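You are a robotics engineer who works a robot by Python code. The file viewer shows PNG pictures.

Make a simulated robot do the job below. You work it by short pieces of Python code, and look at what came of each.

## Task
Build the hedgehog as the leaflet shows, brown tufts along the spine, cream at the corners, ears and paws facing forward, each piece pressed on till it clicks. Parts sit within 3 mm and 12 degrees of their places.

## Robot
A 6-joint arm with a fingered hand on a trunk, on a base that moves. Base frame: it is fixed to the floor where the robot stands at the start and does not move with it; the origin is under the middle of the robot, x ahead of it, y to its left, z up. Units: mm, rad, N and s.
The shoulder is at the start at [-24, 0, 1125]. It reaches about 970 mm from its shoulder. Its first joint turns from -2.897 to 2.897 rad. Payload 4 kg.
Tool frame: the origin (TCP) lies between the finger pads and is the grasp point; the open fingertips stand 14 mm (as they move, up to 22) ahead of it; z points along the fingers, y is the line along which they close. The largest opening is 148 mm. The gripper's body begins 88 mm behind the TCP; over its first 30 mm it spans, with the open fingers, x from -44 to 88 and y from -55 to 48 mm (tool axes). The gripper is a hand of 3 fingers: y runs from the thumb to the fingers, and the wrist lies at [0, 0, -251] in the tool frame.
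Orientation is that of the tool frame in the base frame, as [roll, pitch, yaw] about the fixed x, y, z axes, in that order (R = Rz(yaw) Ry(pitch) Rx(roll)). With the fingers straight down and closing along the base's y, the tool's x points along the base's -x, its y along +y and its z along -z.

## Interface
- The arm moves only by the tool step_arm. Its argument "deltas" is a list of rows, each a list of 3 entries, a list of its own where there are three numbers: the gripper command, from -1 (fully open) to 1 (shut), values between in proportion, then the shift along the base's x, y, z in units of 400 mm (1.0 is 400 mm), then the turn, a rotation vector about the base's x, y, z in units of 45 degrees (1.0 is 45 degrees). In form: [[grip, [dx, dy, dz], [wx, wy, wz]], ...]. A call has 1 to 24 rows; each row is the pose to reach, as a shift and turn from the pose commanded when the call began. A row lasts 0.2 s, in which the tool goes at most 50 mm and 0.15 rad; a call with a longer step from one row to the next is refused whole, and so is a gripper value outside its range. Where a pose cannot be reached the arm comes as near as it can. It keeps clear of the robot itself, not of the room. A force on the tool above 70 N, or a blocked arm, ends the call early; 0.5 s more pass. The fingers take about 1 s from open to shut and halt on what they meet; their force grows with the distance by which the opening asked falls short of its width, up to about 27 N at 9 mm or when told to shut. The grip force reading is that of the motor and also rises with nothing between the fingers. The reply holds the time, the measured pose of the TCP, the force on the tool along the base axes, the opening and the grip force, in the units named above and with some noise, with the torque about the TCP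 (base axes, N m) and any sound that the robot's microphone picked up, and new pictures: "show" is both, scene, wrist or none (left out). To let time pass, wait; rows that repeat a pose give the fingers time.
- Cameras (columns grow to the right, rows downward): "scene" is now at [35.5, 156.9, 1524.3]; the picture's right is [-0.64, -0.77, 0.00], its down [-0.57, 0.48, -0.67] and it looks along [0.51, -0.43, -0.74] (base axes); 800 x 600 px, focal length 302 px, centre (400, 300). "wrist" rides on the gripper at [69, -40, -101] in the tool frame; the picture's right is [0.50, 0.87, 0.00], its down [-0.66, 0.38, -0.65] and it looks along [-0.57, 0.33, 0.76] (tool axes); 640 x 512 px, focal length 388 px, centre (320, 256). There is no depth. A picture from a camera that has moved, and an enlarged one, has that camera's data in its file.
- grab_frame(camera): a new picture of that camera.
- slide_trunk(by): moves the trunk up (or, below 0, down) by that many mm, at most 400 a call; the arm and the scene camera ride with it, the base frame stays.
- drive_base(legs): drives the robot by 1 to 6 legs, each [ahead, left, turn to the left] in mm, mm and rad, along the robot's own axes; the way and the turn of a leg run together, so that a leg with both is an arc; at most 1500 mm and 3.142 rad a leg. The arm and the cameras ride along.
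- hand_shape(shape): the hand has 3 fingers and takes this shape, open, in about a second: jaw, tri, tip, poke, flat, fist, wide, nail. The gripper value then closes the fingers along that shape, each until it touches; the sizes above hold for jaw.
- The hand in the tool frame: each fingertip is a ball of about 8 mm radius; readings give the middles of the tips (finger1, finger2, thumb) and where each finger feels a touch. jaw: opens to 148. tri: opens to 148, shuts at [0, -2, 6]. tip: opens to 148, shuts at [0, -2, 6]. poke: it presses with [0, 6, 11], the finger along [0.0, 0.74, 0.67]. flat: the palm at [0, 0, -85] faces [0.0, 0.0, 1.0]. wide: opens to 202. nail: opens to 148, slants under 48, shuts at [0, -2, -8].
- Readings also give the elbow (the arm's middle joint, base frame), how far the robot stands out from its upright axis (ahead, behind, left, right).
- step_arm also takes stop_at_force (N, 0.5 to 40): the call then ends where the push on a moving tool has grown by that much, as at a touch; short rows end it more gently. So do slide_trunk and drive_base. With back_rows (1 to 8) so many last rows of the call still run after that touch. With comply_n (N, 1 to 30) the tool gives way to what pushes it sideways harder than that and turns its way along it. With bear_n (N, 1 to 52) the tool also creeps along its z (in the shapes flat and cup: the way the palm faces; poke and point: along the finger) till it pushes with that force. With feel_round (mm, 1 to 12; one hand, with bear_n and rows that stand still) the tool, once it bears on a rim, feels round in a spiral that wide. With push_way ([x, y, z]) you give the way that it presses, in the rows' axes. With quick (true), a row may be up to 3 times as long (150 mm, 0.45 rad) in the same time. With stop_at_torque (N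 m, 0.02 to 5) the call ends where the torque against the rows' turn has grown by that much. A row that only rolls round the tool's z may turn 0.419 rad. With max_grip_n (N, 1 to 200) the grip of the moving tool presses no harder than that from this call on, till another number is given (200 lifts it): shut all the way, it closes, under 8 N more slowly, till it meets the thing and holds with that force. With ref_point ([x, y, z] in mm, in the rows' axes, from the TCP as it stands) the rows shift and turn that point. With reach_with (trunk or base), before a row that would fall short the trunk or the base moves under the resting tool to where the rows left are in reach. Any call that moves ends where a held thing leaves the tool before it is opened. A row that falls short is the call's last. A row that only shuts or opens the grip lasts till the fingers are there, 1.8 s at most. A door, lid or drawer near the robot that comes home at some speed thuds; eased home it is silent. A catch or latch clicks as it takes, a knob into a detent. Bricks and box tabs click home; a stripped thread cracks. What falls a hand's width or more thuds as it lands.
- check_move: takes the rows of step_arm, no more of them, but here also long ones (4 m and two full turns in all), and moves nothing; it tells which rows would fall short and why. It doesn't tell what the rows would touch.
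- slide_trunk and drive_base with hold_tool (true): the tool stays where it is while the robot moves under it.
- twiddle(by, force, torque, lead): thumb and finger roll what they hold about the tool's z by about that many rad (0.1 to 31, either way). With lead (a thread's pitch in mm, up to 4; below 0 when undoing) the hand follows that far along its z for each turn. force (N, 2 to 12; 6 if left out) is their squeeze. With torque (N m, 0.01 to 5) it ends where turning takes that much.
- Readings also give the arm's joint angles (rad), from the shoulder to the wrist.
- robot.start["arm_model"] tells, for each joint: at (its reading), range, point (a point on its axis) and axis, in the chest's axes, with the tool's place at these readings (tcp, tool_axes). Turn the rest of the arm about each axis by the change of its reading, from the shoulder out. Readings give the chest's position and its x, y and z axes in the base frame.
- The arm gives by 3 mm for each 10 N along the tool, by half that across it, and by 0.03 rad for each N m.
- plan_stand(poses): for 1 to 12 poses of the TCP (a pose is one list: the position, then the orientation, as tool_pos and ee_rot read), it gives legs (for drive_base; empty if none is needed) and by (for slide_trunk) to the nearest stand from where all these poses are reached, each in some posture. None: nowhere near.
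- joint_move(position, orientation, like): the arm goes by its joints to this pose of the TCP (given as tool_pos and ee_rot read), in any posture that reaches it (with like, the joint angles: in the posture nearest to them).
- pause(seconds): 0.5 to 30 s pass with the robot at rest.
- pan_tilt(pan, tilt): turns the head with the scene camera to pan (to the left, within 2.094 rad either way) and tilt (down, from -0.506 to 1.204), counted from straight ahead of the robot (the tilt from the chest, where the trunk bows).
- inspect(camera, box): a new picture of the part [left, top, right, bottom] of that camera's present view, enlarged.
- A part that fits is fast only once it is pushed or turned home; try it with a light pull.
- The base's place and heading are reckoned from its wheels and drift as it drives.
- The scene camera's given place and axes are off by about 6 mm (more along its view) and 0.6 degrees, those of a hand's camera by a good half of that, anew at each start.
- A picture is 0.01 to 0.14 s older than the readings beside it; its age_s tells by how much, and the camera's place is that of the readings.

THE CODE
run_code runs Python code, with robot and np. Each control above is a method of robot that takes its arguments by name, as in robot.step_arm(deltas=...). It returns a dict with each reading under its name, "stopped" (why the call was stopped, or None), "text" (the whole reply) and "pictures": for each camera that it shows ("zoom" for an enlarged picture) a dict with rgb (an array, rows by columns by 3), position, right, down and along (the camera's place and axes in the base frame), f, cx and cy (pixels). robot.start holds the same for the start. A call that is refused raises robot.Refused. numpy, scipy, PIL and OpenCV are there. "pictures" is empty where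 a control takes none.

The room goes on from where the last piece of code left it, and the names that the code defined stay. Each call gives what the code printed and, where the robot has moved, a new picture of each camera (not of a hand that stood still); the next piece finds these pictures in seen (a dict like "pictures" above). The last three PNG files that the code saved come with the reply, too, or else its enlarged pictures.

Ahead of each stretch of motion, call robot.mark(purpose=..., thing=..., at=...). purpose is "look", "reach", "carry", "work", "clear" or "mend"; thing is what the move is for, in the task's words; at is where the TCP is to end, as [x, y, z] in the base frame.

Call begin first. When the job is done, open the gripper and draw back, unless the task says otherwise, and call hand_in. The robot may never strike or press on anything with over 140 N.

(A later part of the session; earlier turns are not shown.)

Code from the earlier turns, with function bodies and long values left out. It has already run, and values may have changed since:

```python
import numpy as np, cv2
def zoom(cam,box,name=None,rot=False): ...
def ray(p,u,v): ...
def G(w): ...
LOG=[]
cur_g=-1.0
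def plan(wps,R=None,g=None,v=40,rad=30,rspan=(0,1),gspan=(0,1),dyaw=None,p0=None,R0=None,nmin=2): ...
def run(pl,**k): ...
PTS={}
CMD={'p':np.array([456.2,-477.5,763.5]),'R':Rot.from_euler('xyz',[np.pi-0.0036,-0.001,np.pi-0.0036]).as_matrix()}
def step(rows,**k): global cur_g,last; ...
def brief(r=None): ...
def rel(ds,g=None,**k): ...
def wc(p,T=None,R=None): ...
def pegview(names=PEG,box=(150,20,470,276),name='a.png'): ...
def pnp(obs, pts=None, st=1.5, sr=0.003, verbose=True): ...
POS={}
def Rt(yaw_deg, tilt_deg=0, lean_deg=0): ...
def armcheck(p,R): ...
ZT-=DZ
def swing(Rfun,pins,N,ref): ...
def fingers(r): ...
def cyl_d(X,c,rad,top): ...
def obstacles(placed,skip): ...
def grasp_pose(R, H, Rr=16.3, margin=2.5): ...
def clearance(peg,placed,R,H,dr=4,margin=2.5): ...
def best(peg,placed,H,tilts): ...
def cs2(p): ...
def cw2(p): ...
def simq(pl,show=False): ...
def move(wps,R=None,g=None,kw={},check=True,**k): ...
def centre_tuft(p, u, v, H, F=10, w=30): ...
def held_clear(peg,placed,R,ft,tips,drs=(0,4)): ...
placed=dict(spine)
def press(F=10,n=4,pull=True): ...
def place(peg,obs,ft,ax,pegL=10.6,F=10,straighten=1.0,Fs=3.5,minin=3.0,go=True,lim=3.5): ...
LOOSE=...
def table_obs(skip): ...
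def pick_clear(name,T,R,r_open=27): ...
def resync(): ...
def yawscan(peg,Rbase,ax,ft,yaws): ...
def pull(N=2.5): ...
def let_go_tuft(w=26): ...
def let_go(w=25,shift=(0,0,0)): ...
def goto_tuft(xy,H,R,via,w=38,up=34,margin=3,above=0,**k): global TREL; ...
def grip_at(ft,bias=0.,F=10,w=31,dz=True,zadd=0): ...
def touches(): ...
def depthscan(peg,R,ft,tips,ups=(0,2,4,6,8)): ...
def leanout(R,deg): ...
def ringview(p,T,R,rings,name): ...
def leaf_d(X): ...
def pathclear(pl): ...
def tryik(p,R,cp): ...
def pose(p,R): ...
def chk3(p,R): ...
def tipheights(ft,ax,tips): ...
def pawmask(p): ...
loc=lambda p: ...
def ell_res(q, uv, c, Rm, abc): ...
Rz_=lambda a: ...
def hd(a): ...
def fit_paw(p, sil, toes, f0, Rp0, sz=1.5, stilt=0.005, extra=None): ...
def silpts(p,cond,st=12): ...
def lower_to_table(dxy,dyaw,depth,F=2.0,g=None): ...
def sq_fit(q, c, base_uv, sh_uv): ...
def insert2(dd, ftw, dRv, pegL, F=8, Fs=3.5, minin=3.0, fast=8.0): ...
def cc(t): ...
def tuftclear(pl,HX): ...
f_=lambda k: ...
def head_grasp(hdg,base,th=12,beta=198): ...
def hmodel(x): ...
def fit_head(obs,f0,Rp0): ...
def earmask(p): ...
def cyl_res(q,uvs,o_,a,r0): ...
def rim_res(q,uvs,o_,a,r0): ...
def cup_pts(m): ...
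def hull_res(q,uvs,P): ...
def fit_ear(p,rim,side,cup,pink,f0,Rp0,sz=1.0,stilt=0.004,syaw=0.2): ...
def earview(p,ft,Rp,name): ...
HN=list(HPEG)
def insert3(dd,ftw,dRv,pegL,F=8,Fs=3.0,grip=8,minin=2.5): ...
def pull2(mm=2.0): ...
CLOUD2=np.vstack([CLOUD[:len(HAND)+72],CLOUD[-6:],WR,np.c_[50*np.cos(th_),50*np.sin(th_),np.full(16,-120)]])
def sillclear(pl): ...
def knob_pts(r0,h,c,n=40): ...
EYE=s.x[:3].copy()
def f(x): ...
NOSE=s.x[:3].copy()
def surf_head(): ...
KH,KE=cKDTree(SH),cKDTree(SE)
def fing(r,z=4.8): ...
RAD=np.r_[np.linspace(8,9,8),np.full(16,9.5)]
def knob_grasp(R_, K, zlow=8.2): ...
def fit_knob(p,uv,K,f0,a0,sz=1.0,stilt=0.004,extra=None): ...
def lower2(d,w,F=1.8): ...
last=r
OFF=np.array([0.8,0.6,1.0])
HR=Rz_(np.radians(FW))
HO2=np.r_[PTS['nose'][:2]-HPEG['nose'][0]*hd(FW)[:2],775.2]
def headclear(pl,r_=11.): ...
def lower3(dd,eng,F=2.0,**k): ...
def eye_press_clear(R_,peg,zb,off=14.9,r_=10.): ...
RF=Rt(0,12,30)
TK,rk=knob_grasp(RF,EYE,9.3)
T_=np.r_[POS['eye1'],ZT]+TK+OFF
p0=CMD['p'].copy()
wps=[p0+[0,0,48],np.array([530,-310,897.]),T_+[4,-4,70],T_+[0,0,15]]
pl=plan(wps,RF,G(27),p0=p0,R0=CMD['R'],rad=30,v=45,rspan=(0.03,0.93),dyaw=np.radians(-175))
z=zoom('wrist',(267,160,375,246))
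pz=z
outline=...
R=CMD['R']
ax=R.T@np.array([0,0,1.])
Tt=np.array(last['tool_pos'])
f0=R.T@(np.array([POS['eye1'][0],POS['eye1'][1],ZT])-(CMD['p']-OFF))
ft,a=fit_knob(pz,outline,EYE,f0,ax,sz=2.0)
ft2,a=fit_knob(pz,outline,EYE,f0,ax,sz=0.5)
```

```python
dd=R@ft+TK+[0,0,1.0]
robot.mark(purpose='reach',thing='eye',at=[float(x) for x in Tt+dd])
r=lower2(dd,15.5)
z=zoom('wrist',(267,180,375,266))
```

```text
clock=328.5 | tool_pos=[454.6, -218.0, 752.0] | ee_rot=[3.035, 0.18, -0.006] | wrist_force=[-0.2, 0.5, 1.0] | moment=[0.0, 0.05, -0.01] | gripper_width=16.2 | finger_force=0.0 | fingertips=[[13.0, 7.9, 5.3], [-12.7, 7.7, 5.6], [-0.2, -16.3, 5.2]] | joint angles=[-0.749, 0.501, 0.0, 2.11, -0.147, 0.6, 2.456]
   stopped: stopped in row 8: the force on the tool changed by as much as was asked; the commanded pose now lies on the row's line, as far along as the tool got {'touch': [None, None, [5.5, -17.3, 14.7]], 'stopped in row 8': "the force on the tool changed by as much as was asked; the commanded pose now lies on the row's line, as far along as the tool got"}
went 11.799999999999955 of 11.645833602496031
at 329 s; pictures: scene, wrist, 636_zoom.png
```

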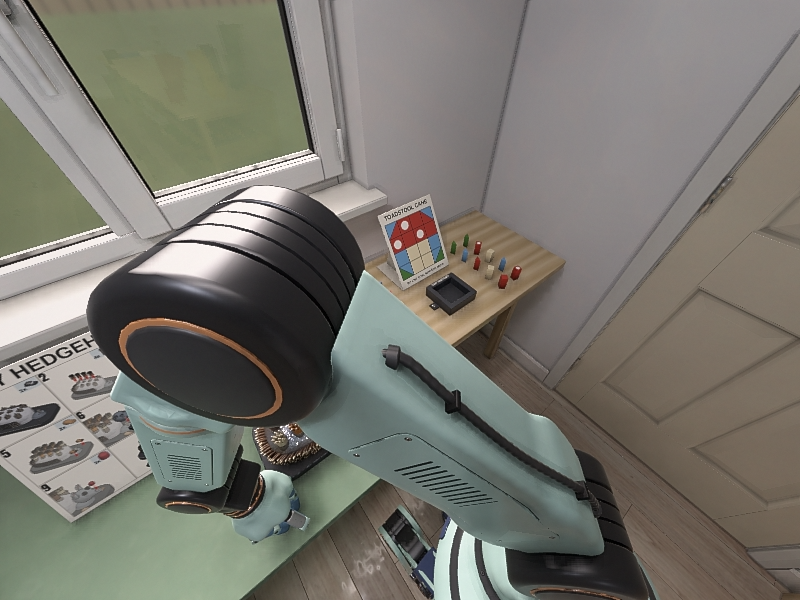

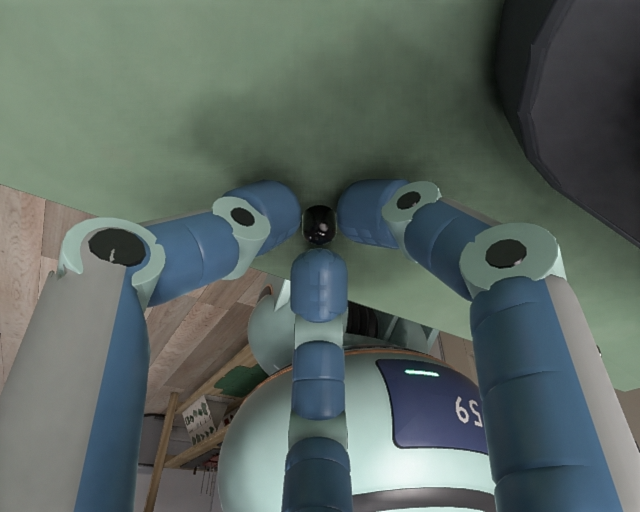

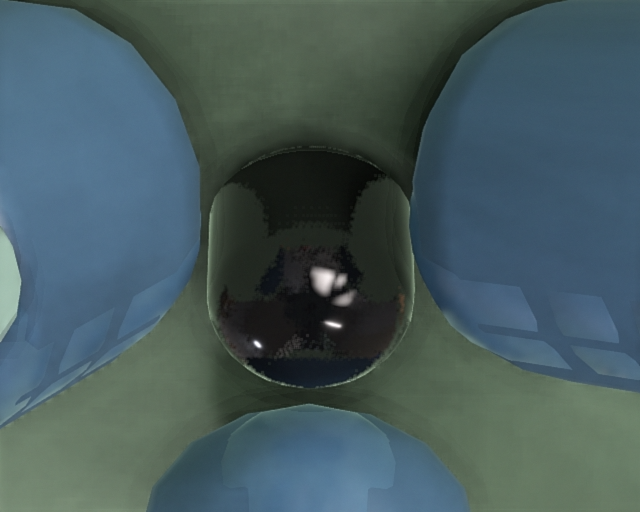

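```python
outline=[(310,147),(275,152),(243,168),(220,190),(210,215),(208,260),(208,305),(218,337),(243,365),(275,383),(310,389),(350,382),(383,360),(405,330),(415,295),(413,250),(410,205),(392,177),(355,155)]
ft,a=fit_knob(z,outline,EYE,R.T@(-TK),ax,sz=0.7)
print('TCP-foot',-(R@ft),'TK',TK, CMD['p'])
for i in (-1,-2,-3,-4,-5,-6,-7,-8,-9,-10,-11,-12,-13,-14,-15,-16):
    r=LOG[i];print(r['clock'],r['tool_pos'],r['gripper_width'],r['finger_force'],r['wrist_force'],r.get('touch'))
```

```text
foot [ 1.71 -0.76 15.91] exp [ 0.99 -0.57 15.37] axis world [0. 0. 1.] rms 0.44
TCP-foot [ 1.19  0.91 15.95] TK [ 1.79  1.04 15.27] [ 455.27 -218.85  752.  ]
328.5 [454.6, -218.0, 752.0] 16.2 0.0 [-0.2, 0.5, 1.0] [None, None, [5.5, -17.3, 14.7]]
326.5 [455.0, -220.4, 763.8] 27.0 0.0 [0.0, -0.3, -0.4] None
324.4 [466.0, -234.3, 827.2] 24.9 0.0 [-0.5, 0.0, 0.0] None
319.1 [564.8, -452.7, 843.2] 21.5 0.1 [0.2, -1.1, 1.0] None
318.0 [565.9, -451.3, 829.5] 7.2 5.0 [-1.1, 0.8, 8.8] [[3.3, 1.6, 8.5], [-3.2, 3.3, 10.1], [-1.4, -2.5, 7.8]]
317.0 [566.3, -451.6, 831.8] 6.9 2.3 [-0.3, 0.6, 0.0] [None, [-5.4, 6.1, 12.9], [-1.2, -3.7, 10.5]]
315.0 [566.2, -451.6, 842.0] 8.8 2.0 [-0.5, -0.2, 0.8] [[4.3, 3.1, 8.5], [-3.9, 2.3, 8.6], [-0.3, -3.9, 9.0]]
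311.5 [901.4, -450.1, 754.3] 7.6 1.6 [-0.3, 0.8, -0.3] [[4.8, 2.5, 8.1], [-5.0, 2.6, 8.6], [-0.5, -5.3, 9.0]]
310.6 [900.4, -449.6, 751.6] 6.9 2.9 [0.1, -1.5, 3.1] [[4.2, 3.2, 9.8], [-5.2, 3.4, 8.7], [4.1, -9.4, 12.2]]
309.6 [899.9, -449.5, 751.2] 14.2 0.0 [0.0, 0.0, 2.4] [None, None, [4.7, -14.7, 14.5]]
307.9 [899.9, -449.2, 751.4] 11.2 0.0 [-0.8, 0.0, 1.3] [[5.1, 3.9, 9.1], [-4.7, 3.1, 7.1], None]
306.3 [899.5, -449.3, 752.4] 9.1 2.7 [-0.3, 0.6, 1.6] [[4.3, 2.9, 7.8], [-3.9, 3.3, 8.8], [-0.5, -5.1, 9.4]]
304.8 [897.8, -449.0, 752.3] 17.0 0.1 [0.1, 0.4, 0.2] [None, None, [5.3, -17.0, 15.3]]
302.7 [895.5, -450.7, 764.5] 27.3 0.1 [0.4, 0.1, -0.1] None
298.9 [601.2, -431.4, 838.5] 21.2 0.0 [0.0, 0.2, -0.8] None
297.4 [601.5, -430.5, 838.1] 14.2 7.3 [0.2, 0.8, -1.8] [[5.0, 3.1, 5.0], [-1.4, 4.9, 5.0], [3.0, -6.9, 3.6]]
at 329 s; pictures: none, as the robot has not moved
```

```python
r=rel([[0.4,0.1,-1.0],[0.4,0.1,-1.0]],g=1.0,max_grip_n=2.5);brief()
z=zoom('wrist',(267,180,375,266))
```

```text
clock=329.4 | tool_pos=[454.8, -217.9, 751.8] | ee_rot=[3.035, 0.179, -0.007] | wrist_force=[0.6, -0.1, 1.9] | moment=[0.02, 0.01, -0.01] | gripper_width=6.5 | finger_force=2.4 | fingertips=[[9.2, 5.1, 5.8], [-10.2, 5.7, 6.6], [-0.6, -11.4, 6.4]] | joint angles=[-0.747, 0.503, 0.0, 2.11, -0.147, 0.6, 2.456]
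   stopped: None {'touch': [[4.9, 3.5, 9.0], [-4.9, 2.5, 8.0], [2.5, -7.9, 11.1]]}
at 329 s; pictures: scene, wrist, 639_zoom.png
```

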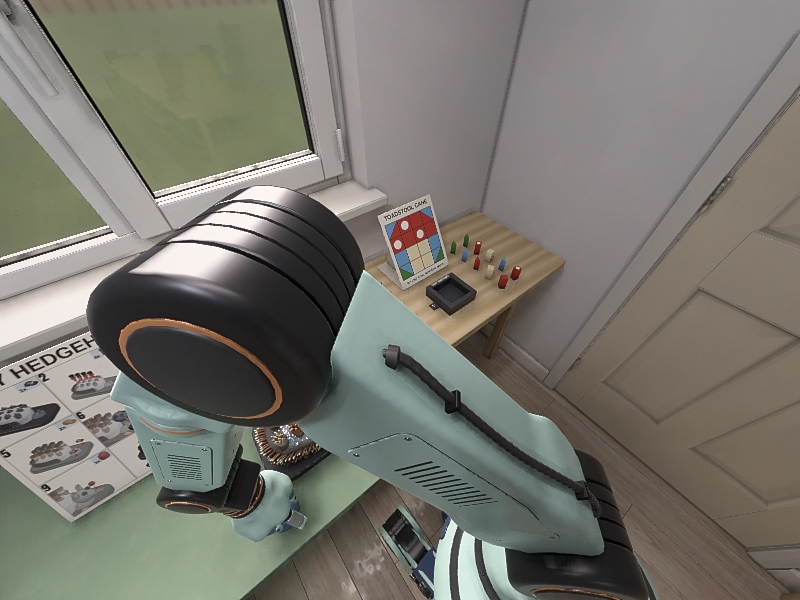

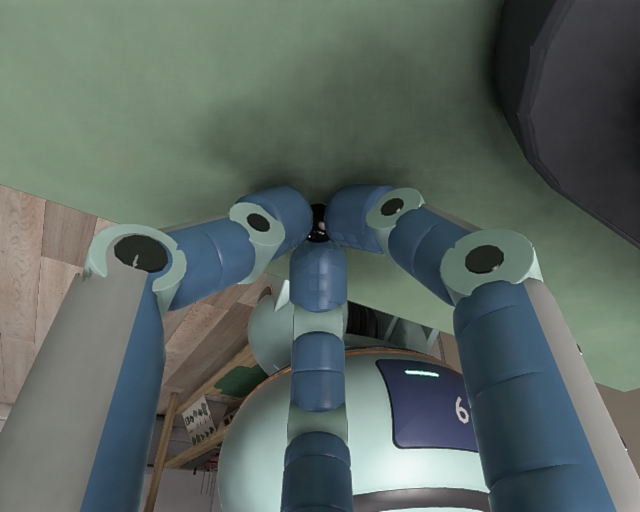

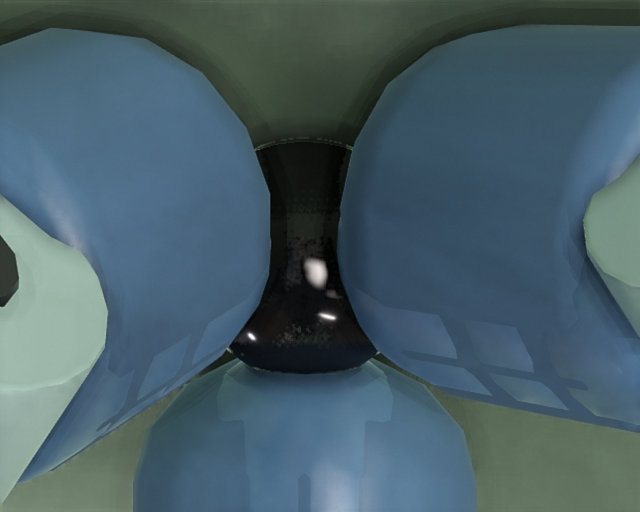

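```python
RL=Rt(299,12,329)
dome=np.array([0.1,0.4,12.5]);ftE=dome-5.5*ax
print(RL.T@[0,0,1.],ax)
TH=PTS['eyeL']+[0,0,8]-RL@ftE+OFF
print(TH,CMD['p'],last['tool_pos'])
p0=CMD['p'].copy()
wps=[p0+[0,0,35],[485,-265,880],[560,-375,905],[TH[0]-2,TH[1]+6,900],TH]
pl=plan(wps,RL,None,v=48,rad=35,rspan=(0.08,0.82),p0=CMD['p'],R0=CMD['R'])
print(simq(pl));tuftclear(pl,CLOUD2);headclear(pl)
print(np.array([p0+d for g,d,r_ in pl]).round(0))
```

```text
[-0.18  0.1  -0.98] [-0.18  0.1  -0.98]
[ 598.66 -451.48  842.13] [ 455.67 -218.75  751.  ] [454.8, -217.9, 751.8]
rows 14 max err 0.0 min|q6| 0.62 q4 max 2.12 q7 2.44 2.62 max step 0.11 end [0.   0.3  0.   1.99 0.14 0.85 2.53]
True
tufts [33, 32, 26, 23, 27, 29, 20, 21, 23, 32, 45, 42, 40, 40]
head [174.3, 173.0, 166.6, 155.5, 142.3, 122.3, 93.7, 71.3, 57.4, 48.8, 33.4, 15.1, 6.7, 5.0]
[[ 456. -219.  758.]
 [ 456. -220.  775.]
 [ 460. -226.  798.]
 [ 469. -239.  828.]
 [ 480. -257.  861.]
 [ 498. -284.  883.]
 [ 520. -316.  892.]
 [ 542. -348.  899.]
 [ 563. -381.  903.]
 [ 581. -416.  902.]
 [ 594. -442.  888.]
 [ 598. -449.  865.]
 [ 598. -451.  849.]
 [ 599. -451.  842.]]
at 329 s; pictures: none, as the robot has not moved
```

```python
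robot.mark(purpose='carry',thing='eye',at=[float(x) for x in TH-[0,0,13]])
r=run(pl,max_grip_n=1.8);brief()
z=zoom('wrist',(267,180,375,266))
pv=pegview(HN+['toeN0','toeN1','toeN2','toeN3','toeF0','toeF1','toeF2','toeF3','N3t','M3t','F3t'],(170,70,470,310),'a.png')
```

```text
clock=332.6 | tool_pos=[599.0, -452.6, 841.4] | ee_rot=[3.033, 0.184, -1.074] | wrist_force=[-0.5, -0.3, -0.4] | moment=[0.02, 0.02, 0.01] | gripper_width=7.6 | finger_force=1.9 | fingertips=[[9.2, 5.1, 5.8], [-9.9, 4.9, 5.9], [0.0, -11.4, 4.9]] | joint angles=[0.005, 0.304, 0.0, 1.99, 0.147, 0.85, 2.529]
   stopped: None {'touch': [[3.7, 2.4, 9.4], [-4.0, 1.7, 8.0], [1.4, -6.3, 8.6]]}
at 333 s; pictures: scene, wrist, a.png
```

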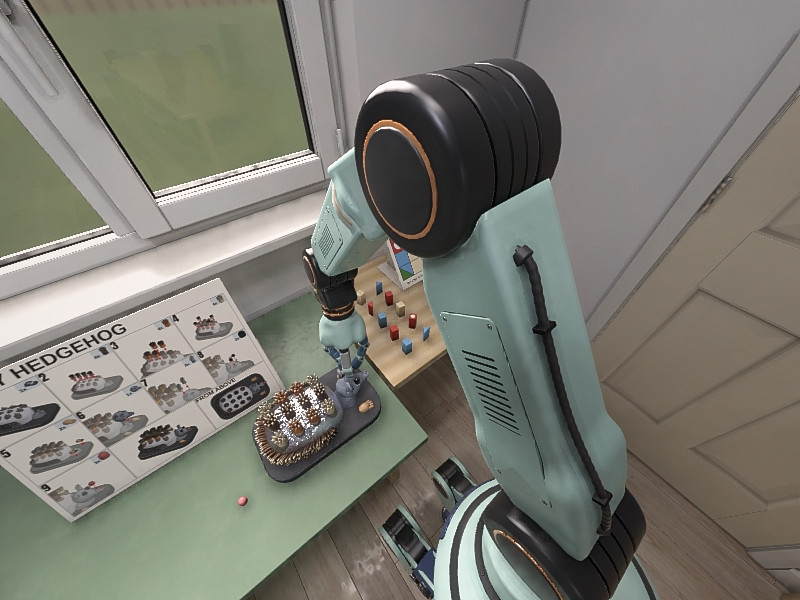

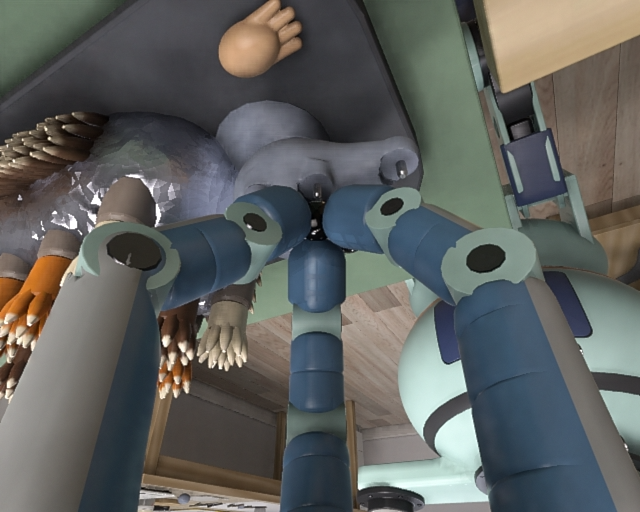

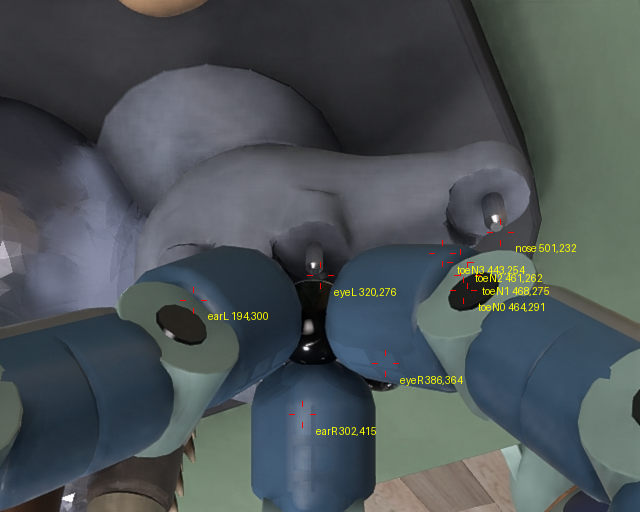

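```python
z1=zoom('wrist',(267,160,375,246),'z1.png')
z2=pegview(['nose'],(350,130,458,216),'z2.png')
z3=pegview(['toeF0','toeF1','toeF2','toeF3'],(210,0,318,86),'z3.png')
print({k:PTS[k] for k in ['eyeL','nose','toeF0','toeF1','toeF2','toeF3','N3t']})
```

```text
{'eyeL': array([ 595.33, -451.03,  815.43]), 'nose': array([ 580.46, -479.4 ,  806.35]), 'toeF0': array([ 623.68, -457.73,  759.59]), 'toeF1': array([ 628.51, -460.95,  759.59]), 'toeF2': array([ 633.94, -461.21,  759.59]), 'toeF3': array([ 639.07, -458.48,  759.59]), 'N3t': array([ 551.36, -370.17,  850.28])}
at 333 s; pictures: z1.png, z2.png, z3.png
```

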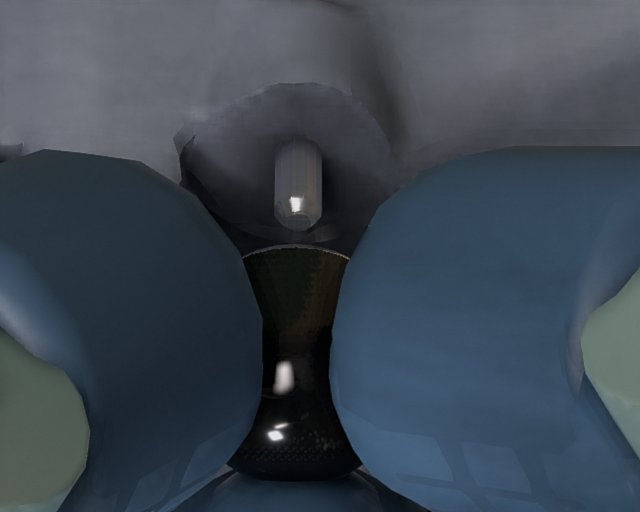

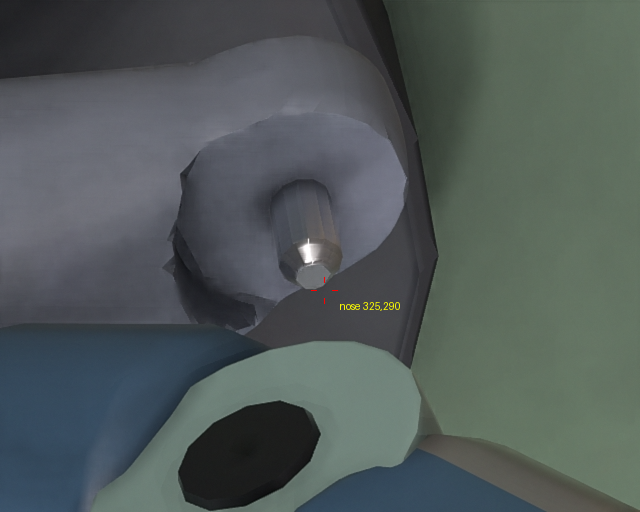

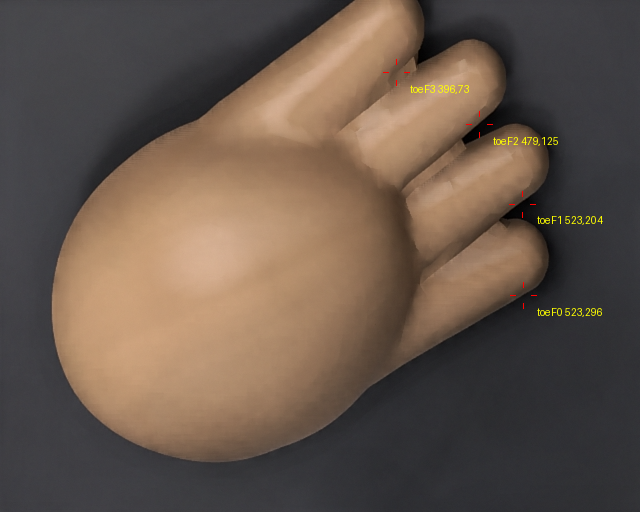

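```python
obs=[(z1,{'eyeL':(298,221)}),(z2,{'nose':(312,276)})]
T1,R1=pnp(obs)
obs2=obs+[(z3,{'toeF0':(512,256),'toeF1':(513,160),'toeF2':(470,77),'toeF3':(388,25)})]
T2,R2=pnp(obs2)
print(T1,T2,last['tool_pos'],CMD['p']-OFF)
z4=pegview(['N3t','M3t','F3t'],(140,270,280,382),'z4.png')
print([ (k,PTS[k].round(1)) for k in PTS])
```

```text
pnp dT [-1.59 -0.25 -0.09] dR [-0.11  0.34 -0.42] res px [ 0.27 -0.2  -0.21  0.25]
pnp dT [-2.69  0.1  -1.12] dR [ 9.98  3.67 10.46] res px [-1.64 -4.22  4.83  0.83  0.97  0.3   0.44  2.03 -1.04  2.   -3.29 -0.74]
[ 596.27 -452.33  841.04] [ 595.17 -451.98  840.01] [599.0, -452.6, 841.4] [ 597.86 -452.08  841.13]
[('F0', array([ 624.9, -271.6,  828.8])), ('F1', array([ 622.8, -305.4,  834.5])), ('F2', array([ 621.2, -339.5,  834.2])), ('F3', array([ 619.4, -373.4,  829.7])), ('M0', array([ 590.5, -269.9,  832.5])), ('M1', array([ 589.1, -303.8,  835.4])), ('M2', array([ 587.1, -337.9,  836. ])), ('M3', array([ 585.3, -371.7,  833.1])), ('N0', array([ 556.5, -268.2,  829. ])), ('N1', array([ 554.8, -302.2,  833.8])), ('N2', array([ 552.9, -336.5,  834.3])), ('N3', array([ 551.4, -370.2,  829.6])), ('PF', array([ 632.3, -439.3,  765.7])), ('PN', array([ 532.3, -434.5,  765.6])), ('bA', array([ 456. , -476.8,  774.9])), ('bA1', array([ 451.7, -481.1,  773.8])), ('bA2', array([ 460. , -481.1,  774. ])), ('bA3', array([ 452. , -472.6,  773.6])), ('bA4', array([ 460.1, -472.8,  773.8])), ('bB', array([ 453.1, -411.3,  776.1])), ('eye2', array([ 901.5, -449.3,  740.7])), ('neck', array([ 582.7, -432. ,  796.3])), ('hA', array([ 456. , -476.2,  774.9])), ('M0t', array([ 590.5, -269.9,  861.2])), ('M1t', array([ 589.1, -303.8,  864.1])), ('M2t', array([ 587.1, -337.9,  864.7])), ('M3t', array([ 585.3, -371.7,  861.8])), ('N0b', array([ 556.5, -268.2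,  818.4])), ('N1b', array([ 554.8, -302.2,  823.2])), ('N2b', array([ 552.9, -336.5,  823.7])), ('N3b', array([ 551.4, -370.2,  819. ])), ('M0b', array([ 590.5, -269.9,  821.9])), ('M1b', array([ 589.1, -303.8,  824.8])), ('M2b', array([ 587.1, -337.9,  825.4])), ('M3b', array([ 585.3, -371.7,  822.5])), ('F0b', array([ 624.9, -271.6,  818.2])), ('F1b', array([ 622.8, -305.4,  823.9])), ('F2b', array([ 621.2, -339.5,  823.6])), ('F3b', array([ 619.4, -373.4,  819.1])), ('F1t', array([ 622.8, -305.4,  859.2])), ('F2t', array([ 621.2, -339.5,  858.9])), ('N2t', array([ 552.9, -336.5,  859. ])), ('N1t', array([ 554.8, -302.2,  858.5])), ('N0t', array([ 556.5, -268.2,  849.7])), ('F0t', array([ 624.9, -271.6,  849.5])), ('F3t', array([ 619.4, -373.4,  850.4])), ('N3t', array([ 551.4, -370.2,  850.3])), ('toeN', array([ 523.7, -453. ,  759.6])), ('toeN0', array([ 523.7, -453. ,  759.6])), ('toeF0', array([ 623.7, -457.7,  759.6])), ('toeN1', array([ 528.5, -456.2,  759.6])), ('toeF1', array([ 628.5, -460.9,  759.6])), ('toeN2', array([ 533.9, -456.5,  759.6])), ('toeF2', array([ 633.9, -461.2,  759.6])), ('toeN3', array([ 539. , -453.7,  759.6])), ('toeF3', array([ 639.1, -458.5,  759.6])), ('earL', array([ 602.5, -429.2,  816.3])), ('earR', array([ 563.4, -427.3,  816.3])), ('eyeL', array([ 595.3, -451. ,  815.4])), ('eyeR', array([ 568.4, -449.7,  815.4])), ('nose', array([ 580.5, -479.4,  806.3]))]
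at 333 s; pictures: z4.png
```

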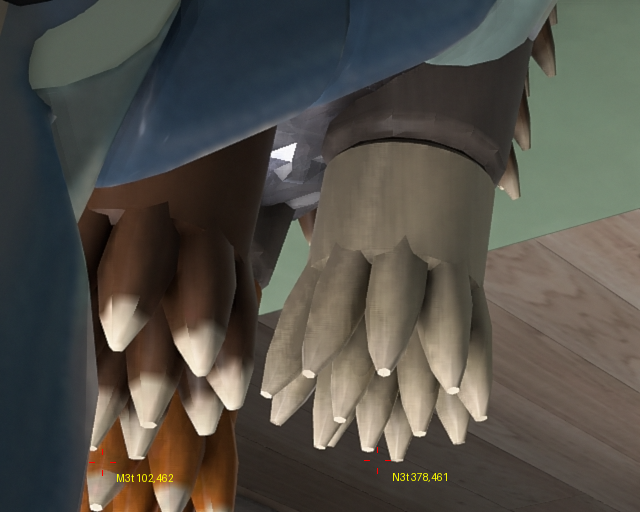

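```python
obs3=obs+[(z4,{'N3t':(368,451),'M3t':(93,449)})]
T1,R1=pnp(obs3)
print(T1)
q=wc(z3,T1,R1)
to=[]
for uv in [(512,256),(513,160),(470,77),(388,25)]:
    o,d=ray(q,*uv);X=o+d*(759.6-o[2])/d[2];to.append(X);print(X)
to=np.array(to);m=to.mean(0)-PTS['PF'];print('paw heading',np.degrees(np.arctan2(m[1],m[0]))%360,np.hypot(*m[:2]), np.degrees(np.arctan2(*(to[3]-to[0])[[1,0]])))
# held eye
tch=np.array(last['touch']);tips=np.array(last['fingertips'])
print(tch.mean(0),tips.mean(0))
outl=[(243,257),(260,250),(280,246),(300,245),(325,248),(348,258),(230,466),(245,474),(345,474),(360,467)]
def circ(P):
    A=np.c_[2*(P[1:]-P[0])];b=(P[1:]**2).sum(1)-(P[0]**2).sum();n=np.cross(P[1]-P[0],P[2]-P[0]);return np.linalg.solve(np.vstack([A,n]),np.r_[b,n@P[0]])
print('circ',circ(tips))
ex=lambda f,a:((f+5.5*a)[:2]-np.array([0.0,0.3]))/0.5
ft,a=fit_knob(z1,outl[:6],EYE,ftE,ax,sz=1.0,stilt=0.05,extra=ex);print('dome',ft+5.5*a)
ft,a=fit_knob(z1,outl,EYE,ftE,ax,sz=1.0,stilt=0.05,extra=ex);print('dome',ft+5.5*a)
```

```text
pnp dT [-0.96 -0.6   0.69] dR [ 2.5   0.19 -0.67] res px [ 1.87 -1.16 -1.66  0.74  1.12 -0.57 -1.2   1.17]
[ 596.9  -452.68  841.83]
[ 624.98 -458.74  759.6 ]
[ 629.89 -462.13  759.6 ]
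[ 635.32 -462.53  759.6 ]
[ 640.35 -459.86  759.6 ]
paw heading 270.9085857835639 21.546545951393387 -4.142988981933245
[ 0.37 -0.73  8.67] [-0.23 -0.47  5.53]
circ [-0.29 -0.43  5.54]
foot [ 0.73 -1.16 18.92] exp [ 1.09 -0.17 17.88] axis world [ 0.02 -0.    1.  ] rms 0.86
dome [-0.18 -0.7  13.52]
foot [ 1.32 -1.64 17.62] exp [ 1.09 -0.17 17.88] axis world [ 0.02 -0.03  1.  ] rms 1.02
dome [ 0.52 -1.1  12.2 ]
at 333 s; pictures: none, as the robot has not moved
```

```python
Ta,Ra=pnp(obs,verbose=False)
Tm=0.65*Ta+0.35*T1
ft=np.array([0.85,-1.25,18.6])
foot=Tm+CMD['R']@ft
dd=PTS['eyeL']-foot
print(Tm,foot,dd)
robot.mark(purpose='carry',thing='eye',at=[float(x) for x in CMD['p']+dd-[0,0,4]])
r=lower3(dd,4.2)
z1=zoom('wrist',(267,160,375,246),'z1.png')
```

```text
[ 596.49 -452.45  841.31] [ 594.65 -450.58  822.84] [ 0.68 -0.44 -7.41]
clock=334.5 | tool_pos=[598.0, -452.5, 832.0] | ee_rot=[3.033, 0.184, -1.074] | wrist_force=[0.3, -1.4, 0.5] | moment=[0.01, 0.02, 0.04] | gripper_width=7.6 | finger_force=2.0 | fingertips=[[9.2, 5.1, 5.8], [-8.5, 4.7, 5.8], [0.0, -11.4, 4.9]] | joint angles=[0.003, 0.321, 0.0, 1.995, 0.148, 0.827, 2.527]
   stopped: stopped in row 6: the force on the tool changed by as much as was asked; the commanded pose now lies on the row's line, as far along as the tool got {'touch': [[3.9, 1.5, 8.8], [-5.4, 1.1, 10.4], [1.1, -6.7, 7.7]], 'stopped in row 6': "the force on the tool changed by as much as was asked; the commanded pose now lies on the row's line, as far along as the tool got"}
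went 9.4 gap 7.4
at 334 s; pictures: scene, wrist, z1.png
```

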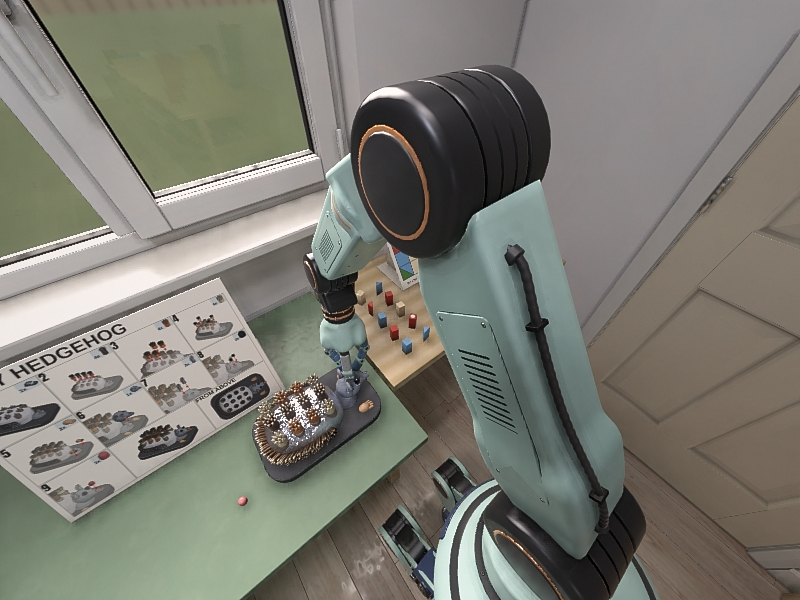

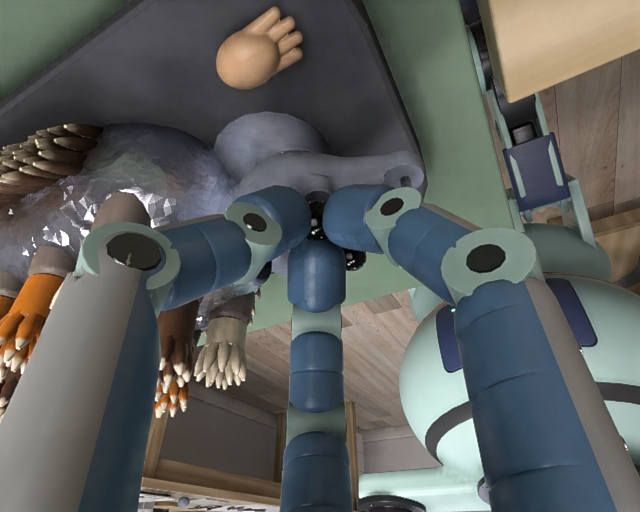

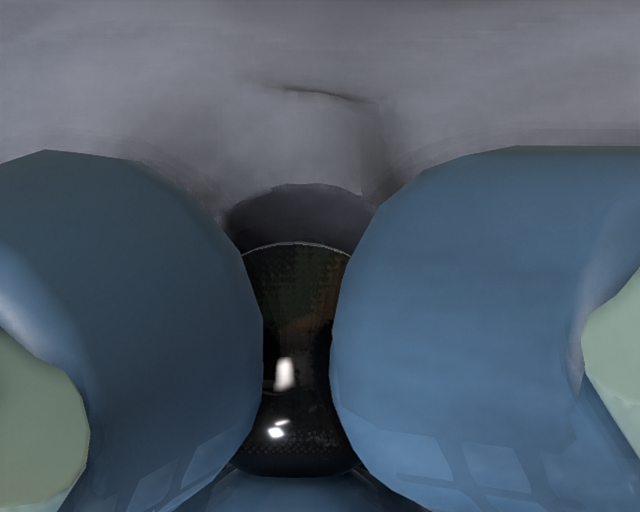

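```python
robot.mark(purpose='work',thing='eye',at=[float(x) for x in CMD['p']-[0,0,2.5]])
xy=CMD['p'][:2].copy();Rk=CMD['R'].copy()
r=rel([[0,0,0]]*4,g=1.0,bear_n=10,push_way=[0,0,-1],max_grip_n=10);brief()
z1=zoom('wrist',(267,160,375,246),'z1.png')
```

```text
clock=335.4 | tool_pos=[598.9, -452.7, 829.9] | ee_rot=[3.035, 0.184, -1.074] | wrist_force=[-0.7, -0.8, 8.1] | moment=[0.07, 0.04, 0.0] | gripper_width=6.9 | finger_force=4.8 | fingertips=[[7.5, 4.2, 4.9], [-6.5, 3.0, 4.5], [0.1, -9.7, 5.4]] | joint angles=[0.005, 0.328, 0.0, 1.995, 0.152, 0.82, 2.522]
   stopped: None {'mean force': [-0.29, -0.62, 5.5], 'touch': [[3.1, 1.5, 9.1], [-6.3, 0.3, 10.6], [0.4, -4.7, 8.4]], 'heard': 'snap'}
at 335 s; pictures: scene, wrist, z1.png
```

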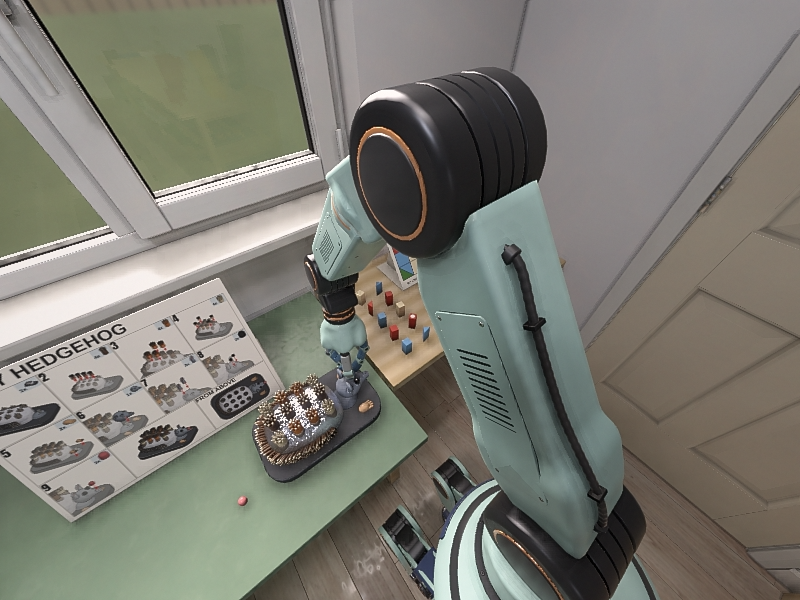

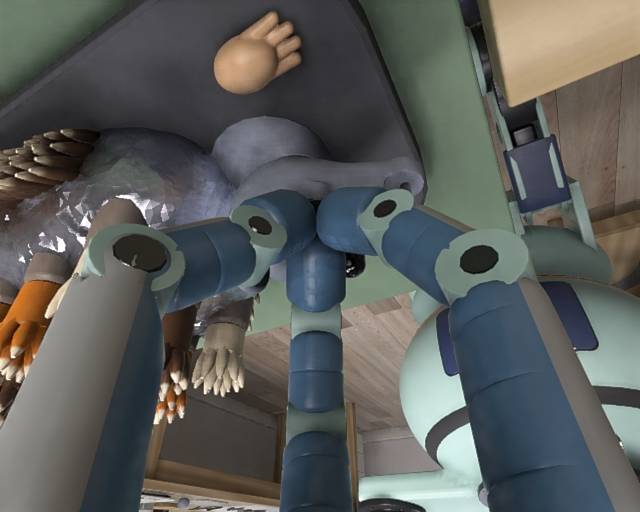

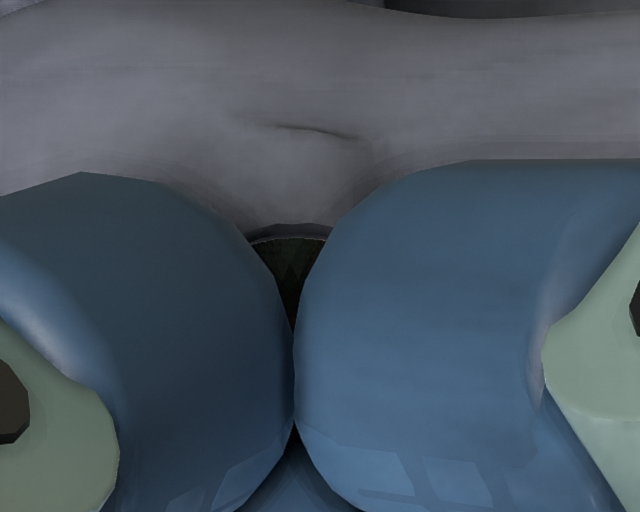

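```python
robot.mark(purpose='clear',thing='eye',at=[float(x) for x in CMD['p']+[0,0,16]])
g0=cur_g
rows=[[G(8),[0,0,4/400],[0,0,0]],[G(13),[0,0,9/400],[0,0,0]],[G(18),[0,0,14/400],[0,0,0]],[G(21),[0,0,17/400],[0,0,0]]]
r=step(rows,max_grip_n=12);brief()
z1=zoom('wrist',(247,140,409,270),'z1.png')
print(LOOSE, placed if 'placed' in globals() else None)
```

```text
clock=336.7 | tool_pos=[596.5, -451.5, 845.7] | ee_rot=[3.033, 0.184, -1.074] | wrist_force=[-0.6, -0.6, 1.1] | moment=[-0.03, 0.0, 0.02] | gripper_width=21.2 | finger_force=0.1 | fingertips=[[16.0, 9.6, 6.6], [-15.6, 9.5, 5.4], [-0.6, -17.6, 6.3]] | joint angles=[0.003, 0.3, 0.0, 1.988, 0.145, 0.855, 2.532]
{'nose': (7, 14), 'eye1': (6, 12)} {'M0': 39.3, 'M1': 39.3, 'M2': 39.3, 'M3': 39.3, 'F1': 35.3, 'F2': 35.3, 'N2': 35.3, 'N1': 35.3, 'N0': 31.3, 'F0': 31.3, 'F3': 31.3, 'N3': 31.3}
at 337 s; pictures: scene, wrist, z1.png
```

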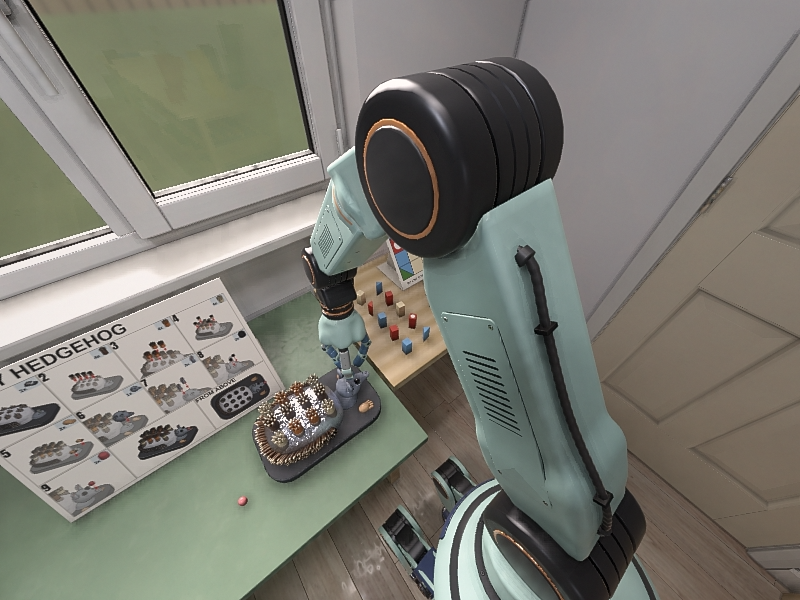

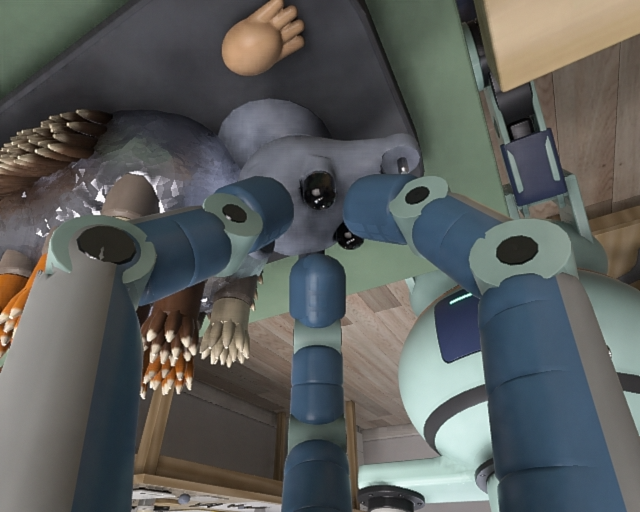

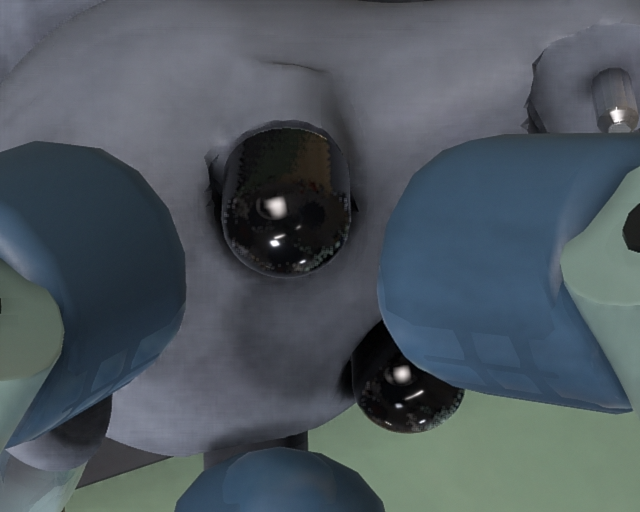

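```python
LOOSE.pop('eye1',None)
RN=Rt(297.2,0,0)
TKn,rn=knob_grasp(RN,NOSE,zlow=8.2);print('TKn',TKn,rn)
def eyeclear(X):
    return min(cyl_d(X,PTS[k][:2],6.0,821.0).min() for k in ('eyeL','eyeR'))
for psi in (297.2,177.2):
  for zc in (14.8,12.5):
    R_=Rt(psi,0,0);T=np.r_[PTS['nose'][:2],799.6+zc]
    for r_ in (14.5,19):
        Xw=fing(r_,5.5)@R_.T+T;X=(Xw-HO2)@HR
        dh=(KH.query(X)[0]-RAD).min(-1);de=(KE.query(X)[0]-RAD).min(-1)
        ey=min(np.min(cyl_d(Xw.reshape(-1,3),PTS[k][:2],6.0,821.0).reshape(Xw.shape[:2])-RAD) for k in ('eyeL','eyeR'))
        print(psi,zc,r_,'head',dh.round(1),'ears',de.round(1),'eyes',round(ey,1))
zs=zoom('scene',(215,475,270,525),'zs.png')
```

```text
TKn [ 0.  0. 13.] 14.672127295645003
297.2 14.8 14.5 head [6.7 2.8 2.8] ears [54.7 20.5 20.5] eyes 3.7
297.2 14.8 19 head [10.   4.3  4.3] ears [59.  19.7 19.7] eyes 3.9
297.2 12.5 14.5 head [5.1 1.3 1.3] ears [54.9 20.2 20.2] eyes 3.7
297.2 12.5 19 head [8.6 3.1 3.1] ears [59.2 19.6 19.6] eyes 3.9
177.2 14.8 14.5 head [2.8 2.8 6.7] ears [20.5 20.5 54.7] eyes 3.7
177.2 14.8 19 head [ 4.3  4.3 10. ] ears [19.7 19.7 59. ] eyes 3.9
177.2 12.5 14.5 head [1.3 1.3 5.1] ears [20.2 20.2 54.9] eyes 3.7
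177.2 12.5 19 head [3.1 3.1 8.6] ears [19.6 19.6 59.2] eyes 3.9
at 337 s; pictures: zs.png
```

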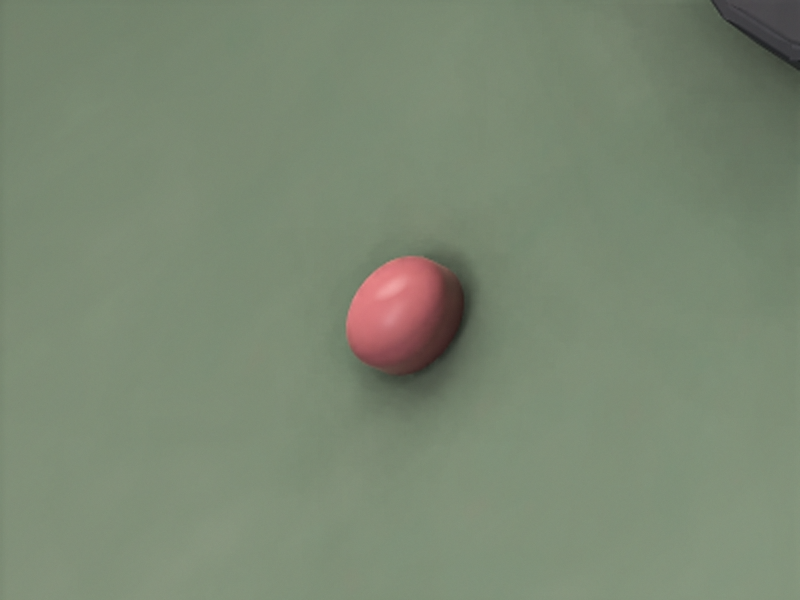

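```python
THING='nose'
RP=Rt(335,0,0)
T_=np.r_[POS['nose'],ZT+14.8+15]+OFF
print(pick_clear('nose',T_-OFF-[0,0,15],RP,24))
p0=CMD['p'].copy();print(p0,last['tool_pos'])
wps=[p0+[0,0,52],[575,-370,905],[548,-230,900],[T_[0],T_[1]-3,830],T_]
pl=plan(wps,RP,G(30),v=48,rad=35,rspan=(0.1,0.85),gspan=(0.2,0.7),p0=CMD['p'],R0=CMD['R'])
print(simq(pl));tuftclear(pl,CLOUD2);headclear(pl,18.5)
print(np.array([p0+d for g,d,r_ in pl]).round(0))
```

```text
([(22.5, 'body'), (28.7, 'snout'), (50.8, 'N0')], np.float64(0.2))
[ 598.9 -452.7  846.9] [596.5, -451.5, 845.7]
rows 13 max err 0.0 min|q6| 0.56 q4 max 2.03 q7 2.53 2.96 max step 0.13 end [-0.75  0.54  0.    1.91 -0.24  0.56  2.96]
True
tufts [43, 48, 45, 25, 22, 22, 26, 25, 30, 45, 48, 49, 49]
head [9.5, 23.8, 42.7, 51.3, 71.1, 99.0, 136.2, 168.9, 189.2, 202.2, 201.8, 200.5, 200.4]
[[ 599. -453.  856.]
 [ 599. -452.  876.]
 [ 593. -434.  898.]
 [ 582. -395.  903.]
 [ 571. -350.  904.]
 [ 563. -306.  903.]
 [ 554. -261.  901.]
 [ 547. -219.  887.]
 [ 543. -185.  857.]
 [ 540. -162.  824.]
 [ 540. -156.  794.]
 [ 540. -155.  775.]
 [ 540. -154.  766.]]
at 337 s; pictures: none, as the robot has not moved
```

```python
RP=Rt(355,0,0)
print(pick_clear('nose',T_-OFF-[0,0,15],RP,24))
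CMD['p']=CMD['p']+[-1.0,0.5,0];p0=CMD['p'].copy()
wps=[p0+[0,0,52],[575,-370,905],[548,-230,900],[T_[0],T_[1]-3,830],T_]
pl=plan(wps,RP,G(30),v=48,rad=35,rspan=(0.1,0.85),gspan=(0.2,0.7),p0=CMD['p'],R0=CMD['R'])
ok=simq(pl);tuftclear(pl,CLOUD2);headclear(pl,18.5)
assert ok
robot.mark(purpose='reach',thing='nose',at=[float(x) for x in T_-[0,0,15]])
r=run(pl);brief()
z=zoom('wrist',(267,150,375,236))
```

```text
([(33.9, 'body'), (40.4, 'snout'), (54.7, 'N0')], np.float64(0.2))
rows 13 max err 0.0 min|q6| 0.56 q4 max 2.02 q7 2.54 2.62 max step 0.13 end [-0.75  0.54  0.    1.91 -0.24  0.56  2.62]
tufts [42, 47, 44, 25, 22, 21, 27, 26, 37, 56, 62, 59, 56]
head [8.8, 23.3, 42.7, 51.5, 72.0, 101.1, 139.7, 172.8, 196.3, 213.5, 213.4, 212.1, 212.1]
clock=339.7 | tool_pos=[540.4, -153.1, 762.2] | ee_rot=[3.141, 0.0, -0.089] | wrist_force=[0.0, 0.2, 0.0] | moment=[0.01, -0.01, 0.02] | gripper_width=30.3 | finger_force=0.1 | fingertips=[[20.0, 11.1, 6.3], [-20.6, 11.2, 6.0], [0.0, -23.9, 6.1]] | joint angles=[-0.756, 0.548, 0.0, 1.916, -0.251, 0.553, 2.625]
at 340 s; pictures: scene, wrist, 660_zoom.png
```

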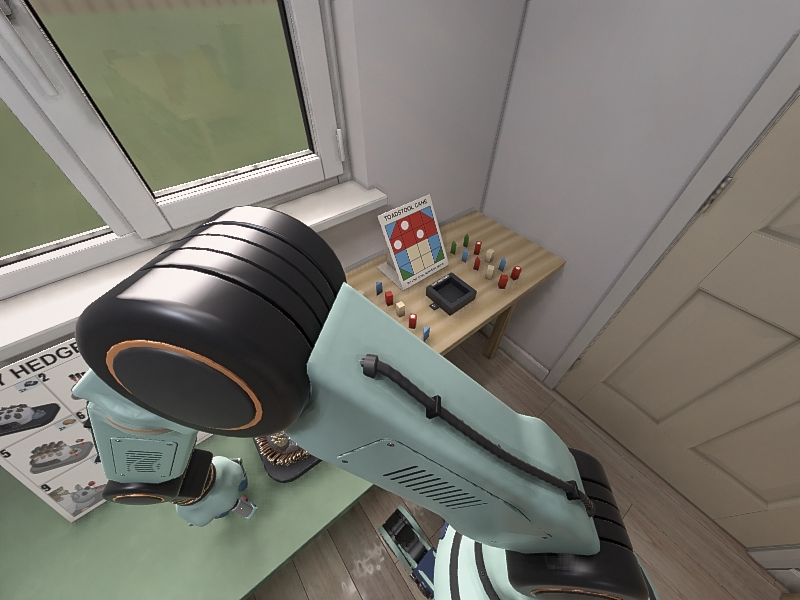

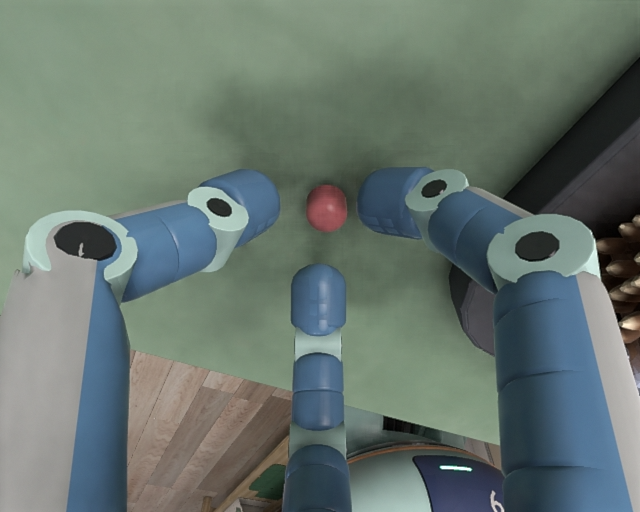

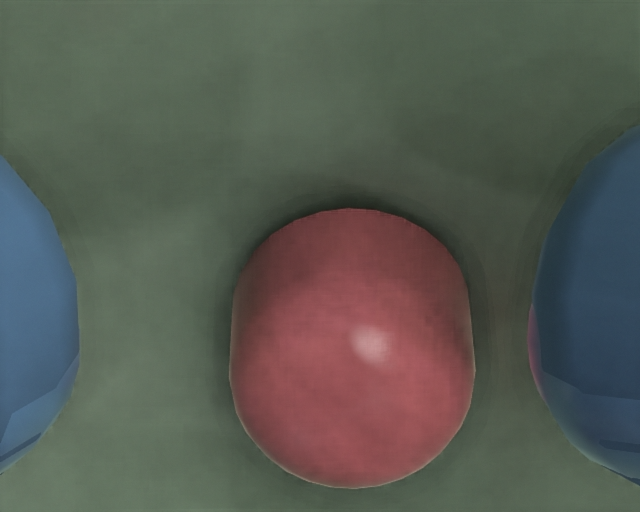

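```python
outline=[(352,208),(320,211),(288,222),(260,245),(240,275),(232,310),(230,360),(232,395),(245,432),(270,462),(305,481),(352,489),(397,481),(433,461),(458,432),(472,395),(476,365),(472,320),(467,278),(445,243),(415,221),(385,211)]
R=CMD['R'];axN=R.T@np.array([0,0,1.])
Tt=np.array(last['tool_pos'])
f0=R.T@(np.array([POS['nose'][0],POS['nose'][1],ZT])-(Tt-[0.8,0.6,0.5]));print(f0)
ftn,a=fit_knob(z,outline,NOSE,f0,axN,sz=0.7);print(R@ftn)
ftn2,a=fit_knob(z,outline,NOSE,f0,axN,sz=3);print(R@ftn2)
```

```text
[-0.7   1.22 26.15]
foot [ 2.11  1.88 27.09] exp [-0.7   1.22 26.15] axis world [0. 0. 1.] rms 0.72
[  1.94  -2.06 -27.09]
foot [ 1.93  1.99 27.42] exp [-0.7   1.22 26.15] axis world [-0.  0.  1.] rms 0.66
[  1.75  -2.15 -27.42]
at 340 s; pictures: none, as the robot has not moved
```

```python
dd=R@(np.array([2.0,1.95,27.2])-np.array([-0.15,-0.25,15.0]))
print(dd)
robot.mark(purpose='reach',thing='nose',at=[float(x) for x in Tt+dd])
r=lower2(dd,20.5)
z=zoom('wrist',(267,180,375,266))
```

```text
[  1.95  -2.38 -12.2 ]
clock=341.7 | tool_pos=[542.5, -155.3, 751.6] | ee_rot=[3.141, 0.0, -0.09] | wrist_force=[0.5, 0.2, -0.5] | moment=[-0.01, -0.01, 0.0] | gripper_width=20.5 | finger_force=0.1 | fingertips=[[15.8, 10.0, 6.1], [-16.0, 9.3, 5.4], [0.4, -17.9, 6.3]] | joint angles=[-0.745, 0.572, 0.0, 1.915, -0.258, 0.529, 2.625]
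   stopped: stopped in row 7: the force on the tool changed by as much as was asked; the commanded pose now lies on the row's line, as far along as the tool got {'stopped in row 7': "the force on the tool changed by as much as was asked; the commanded pose now lies on the row's line, as far along as the tool got"}
went 10.600000000000023 of 12.2
at 342 s; pictures: scene, wrist, 663_zoom.png
```

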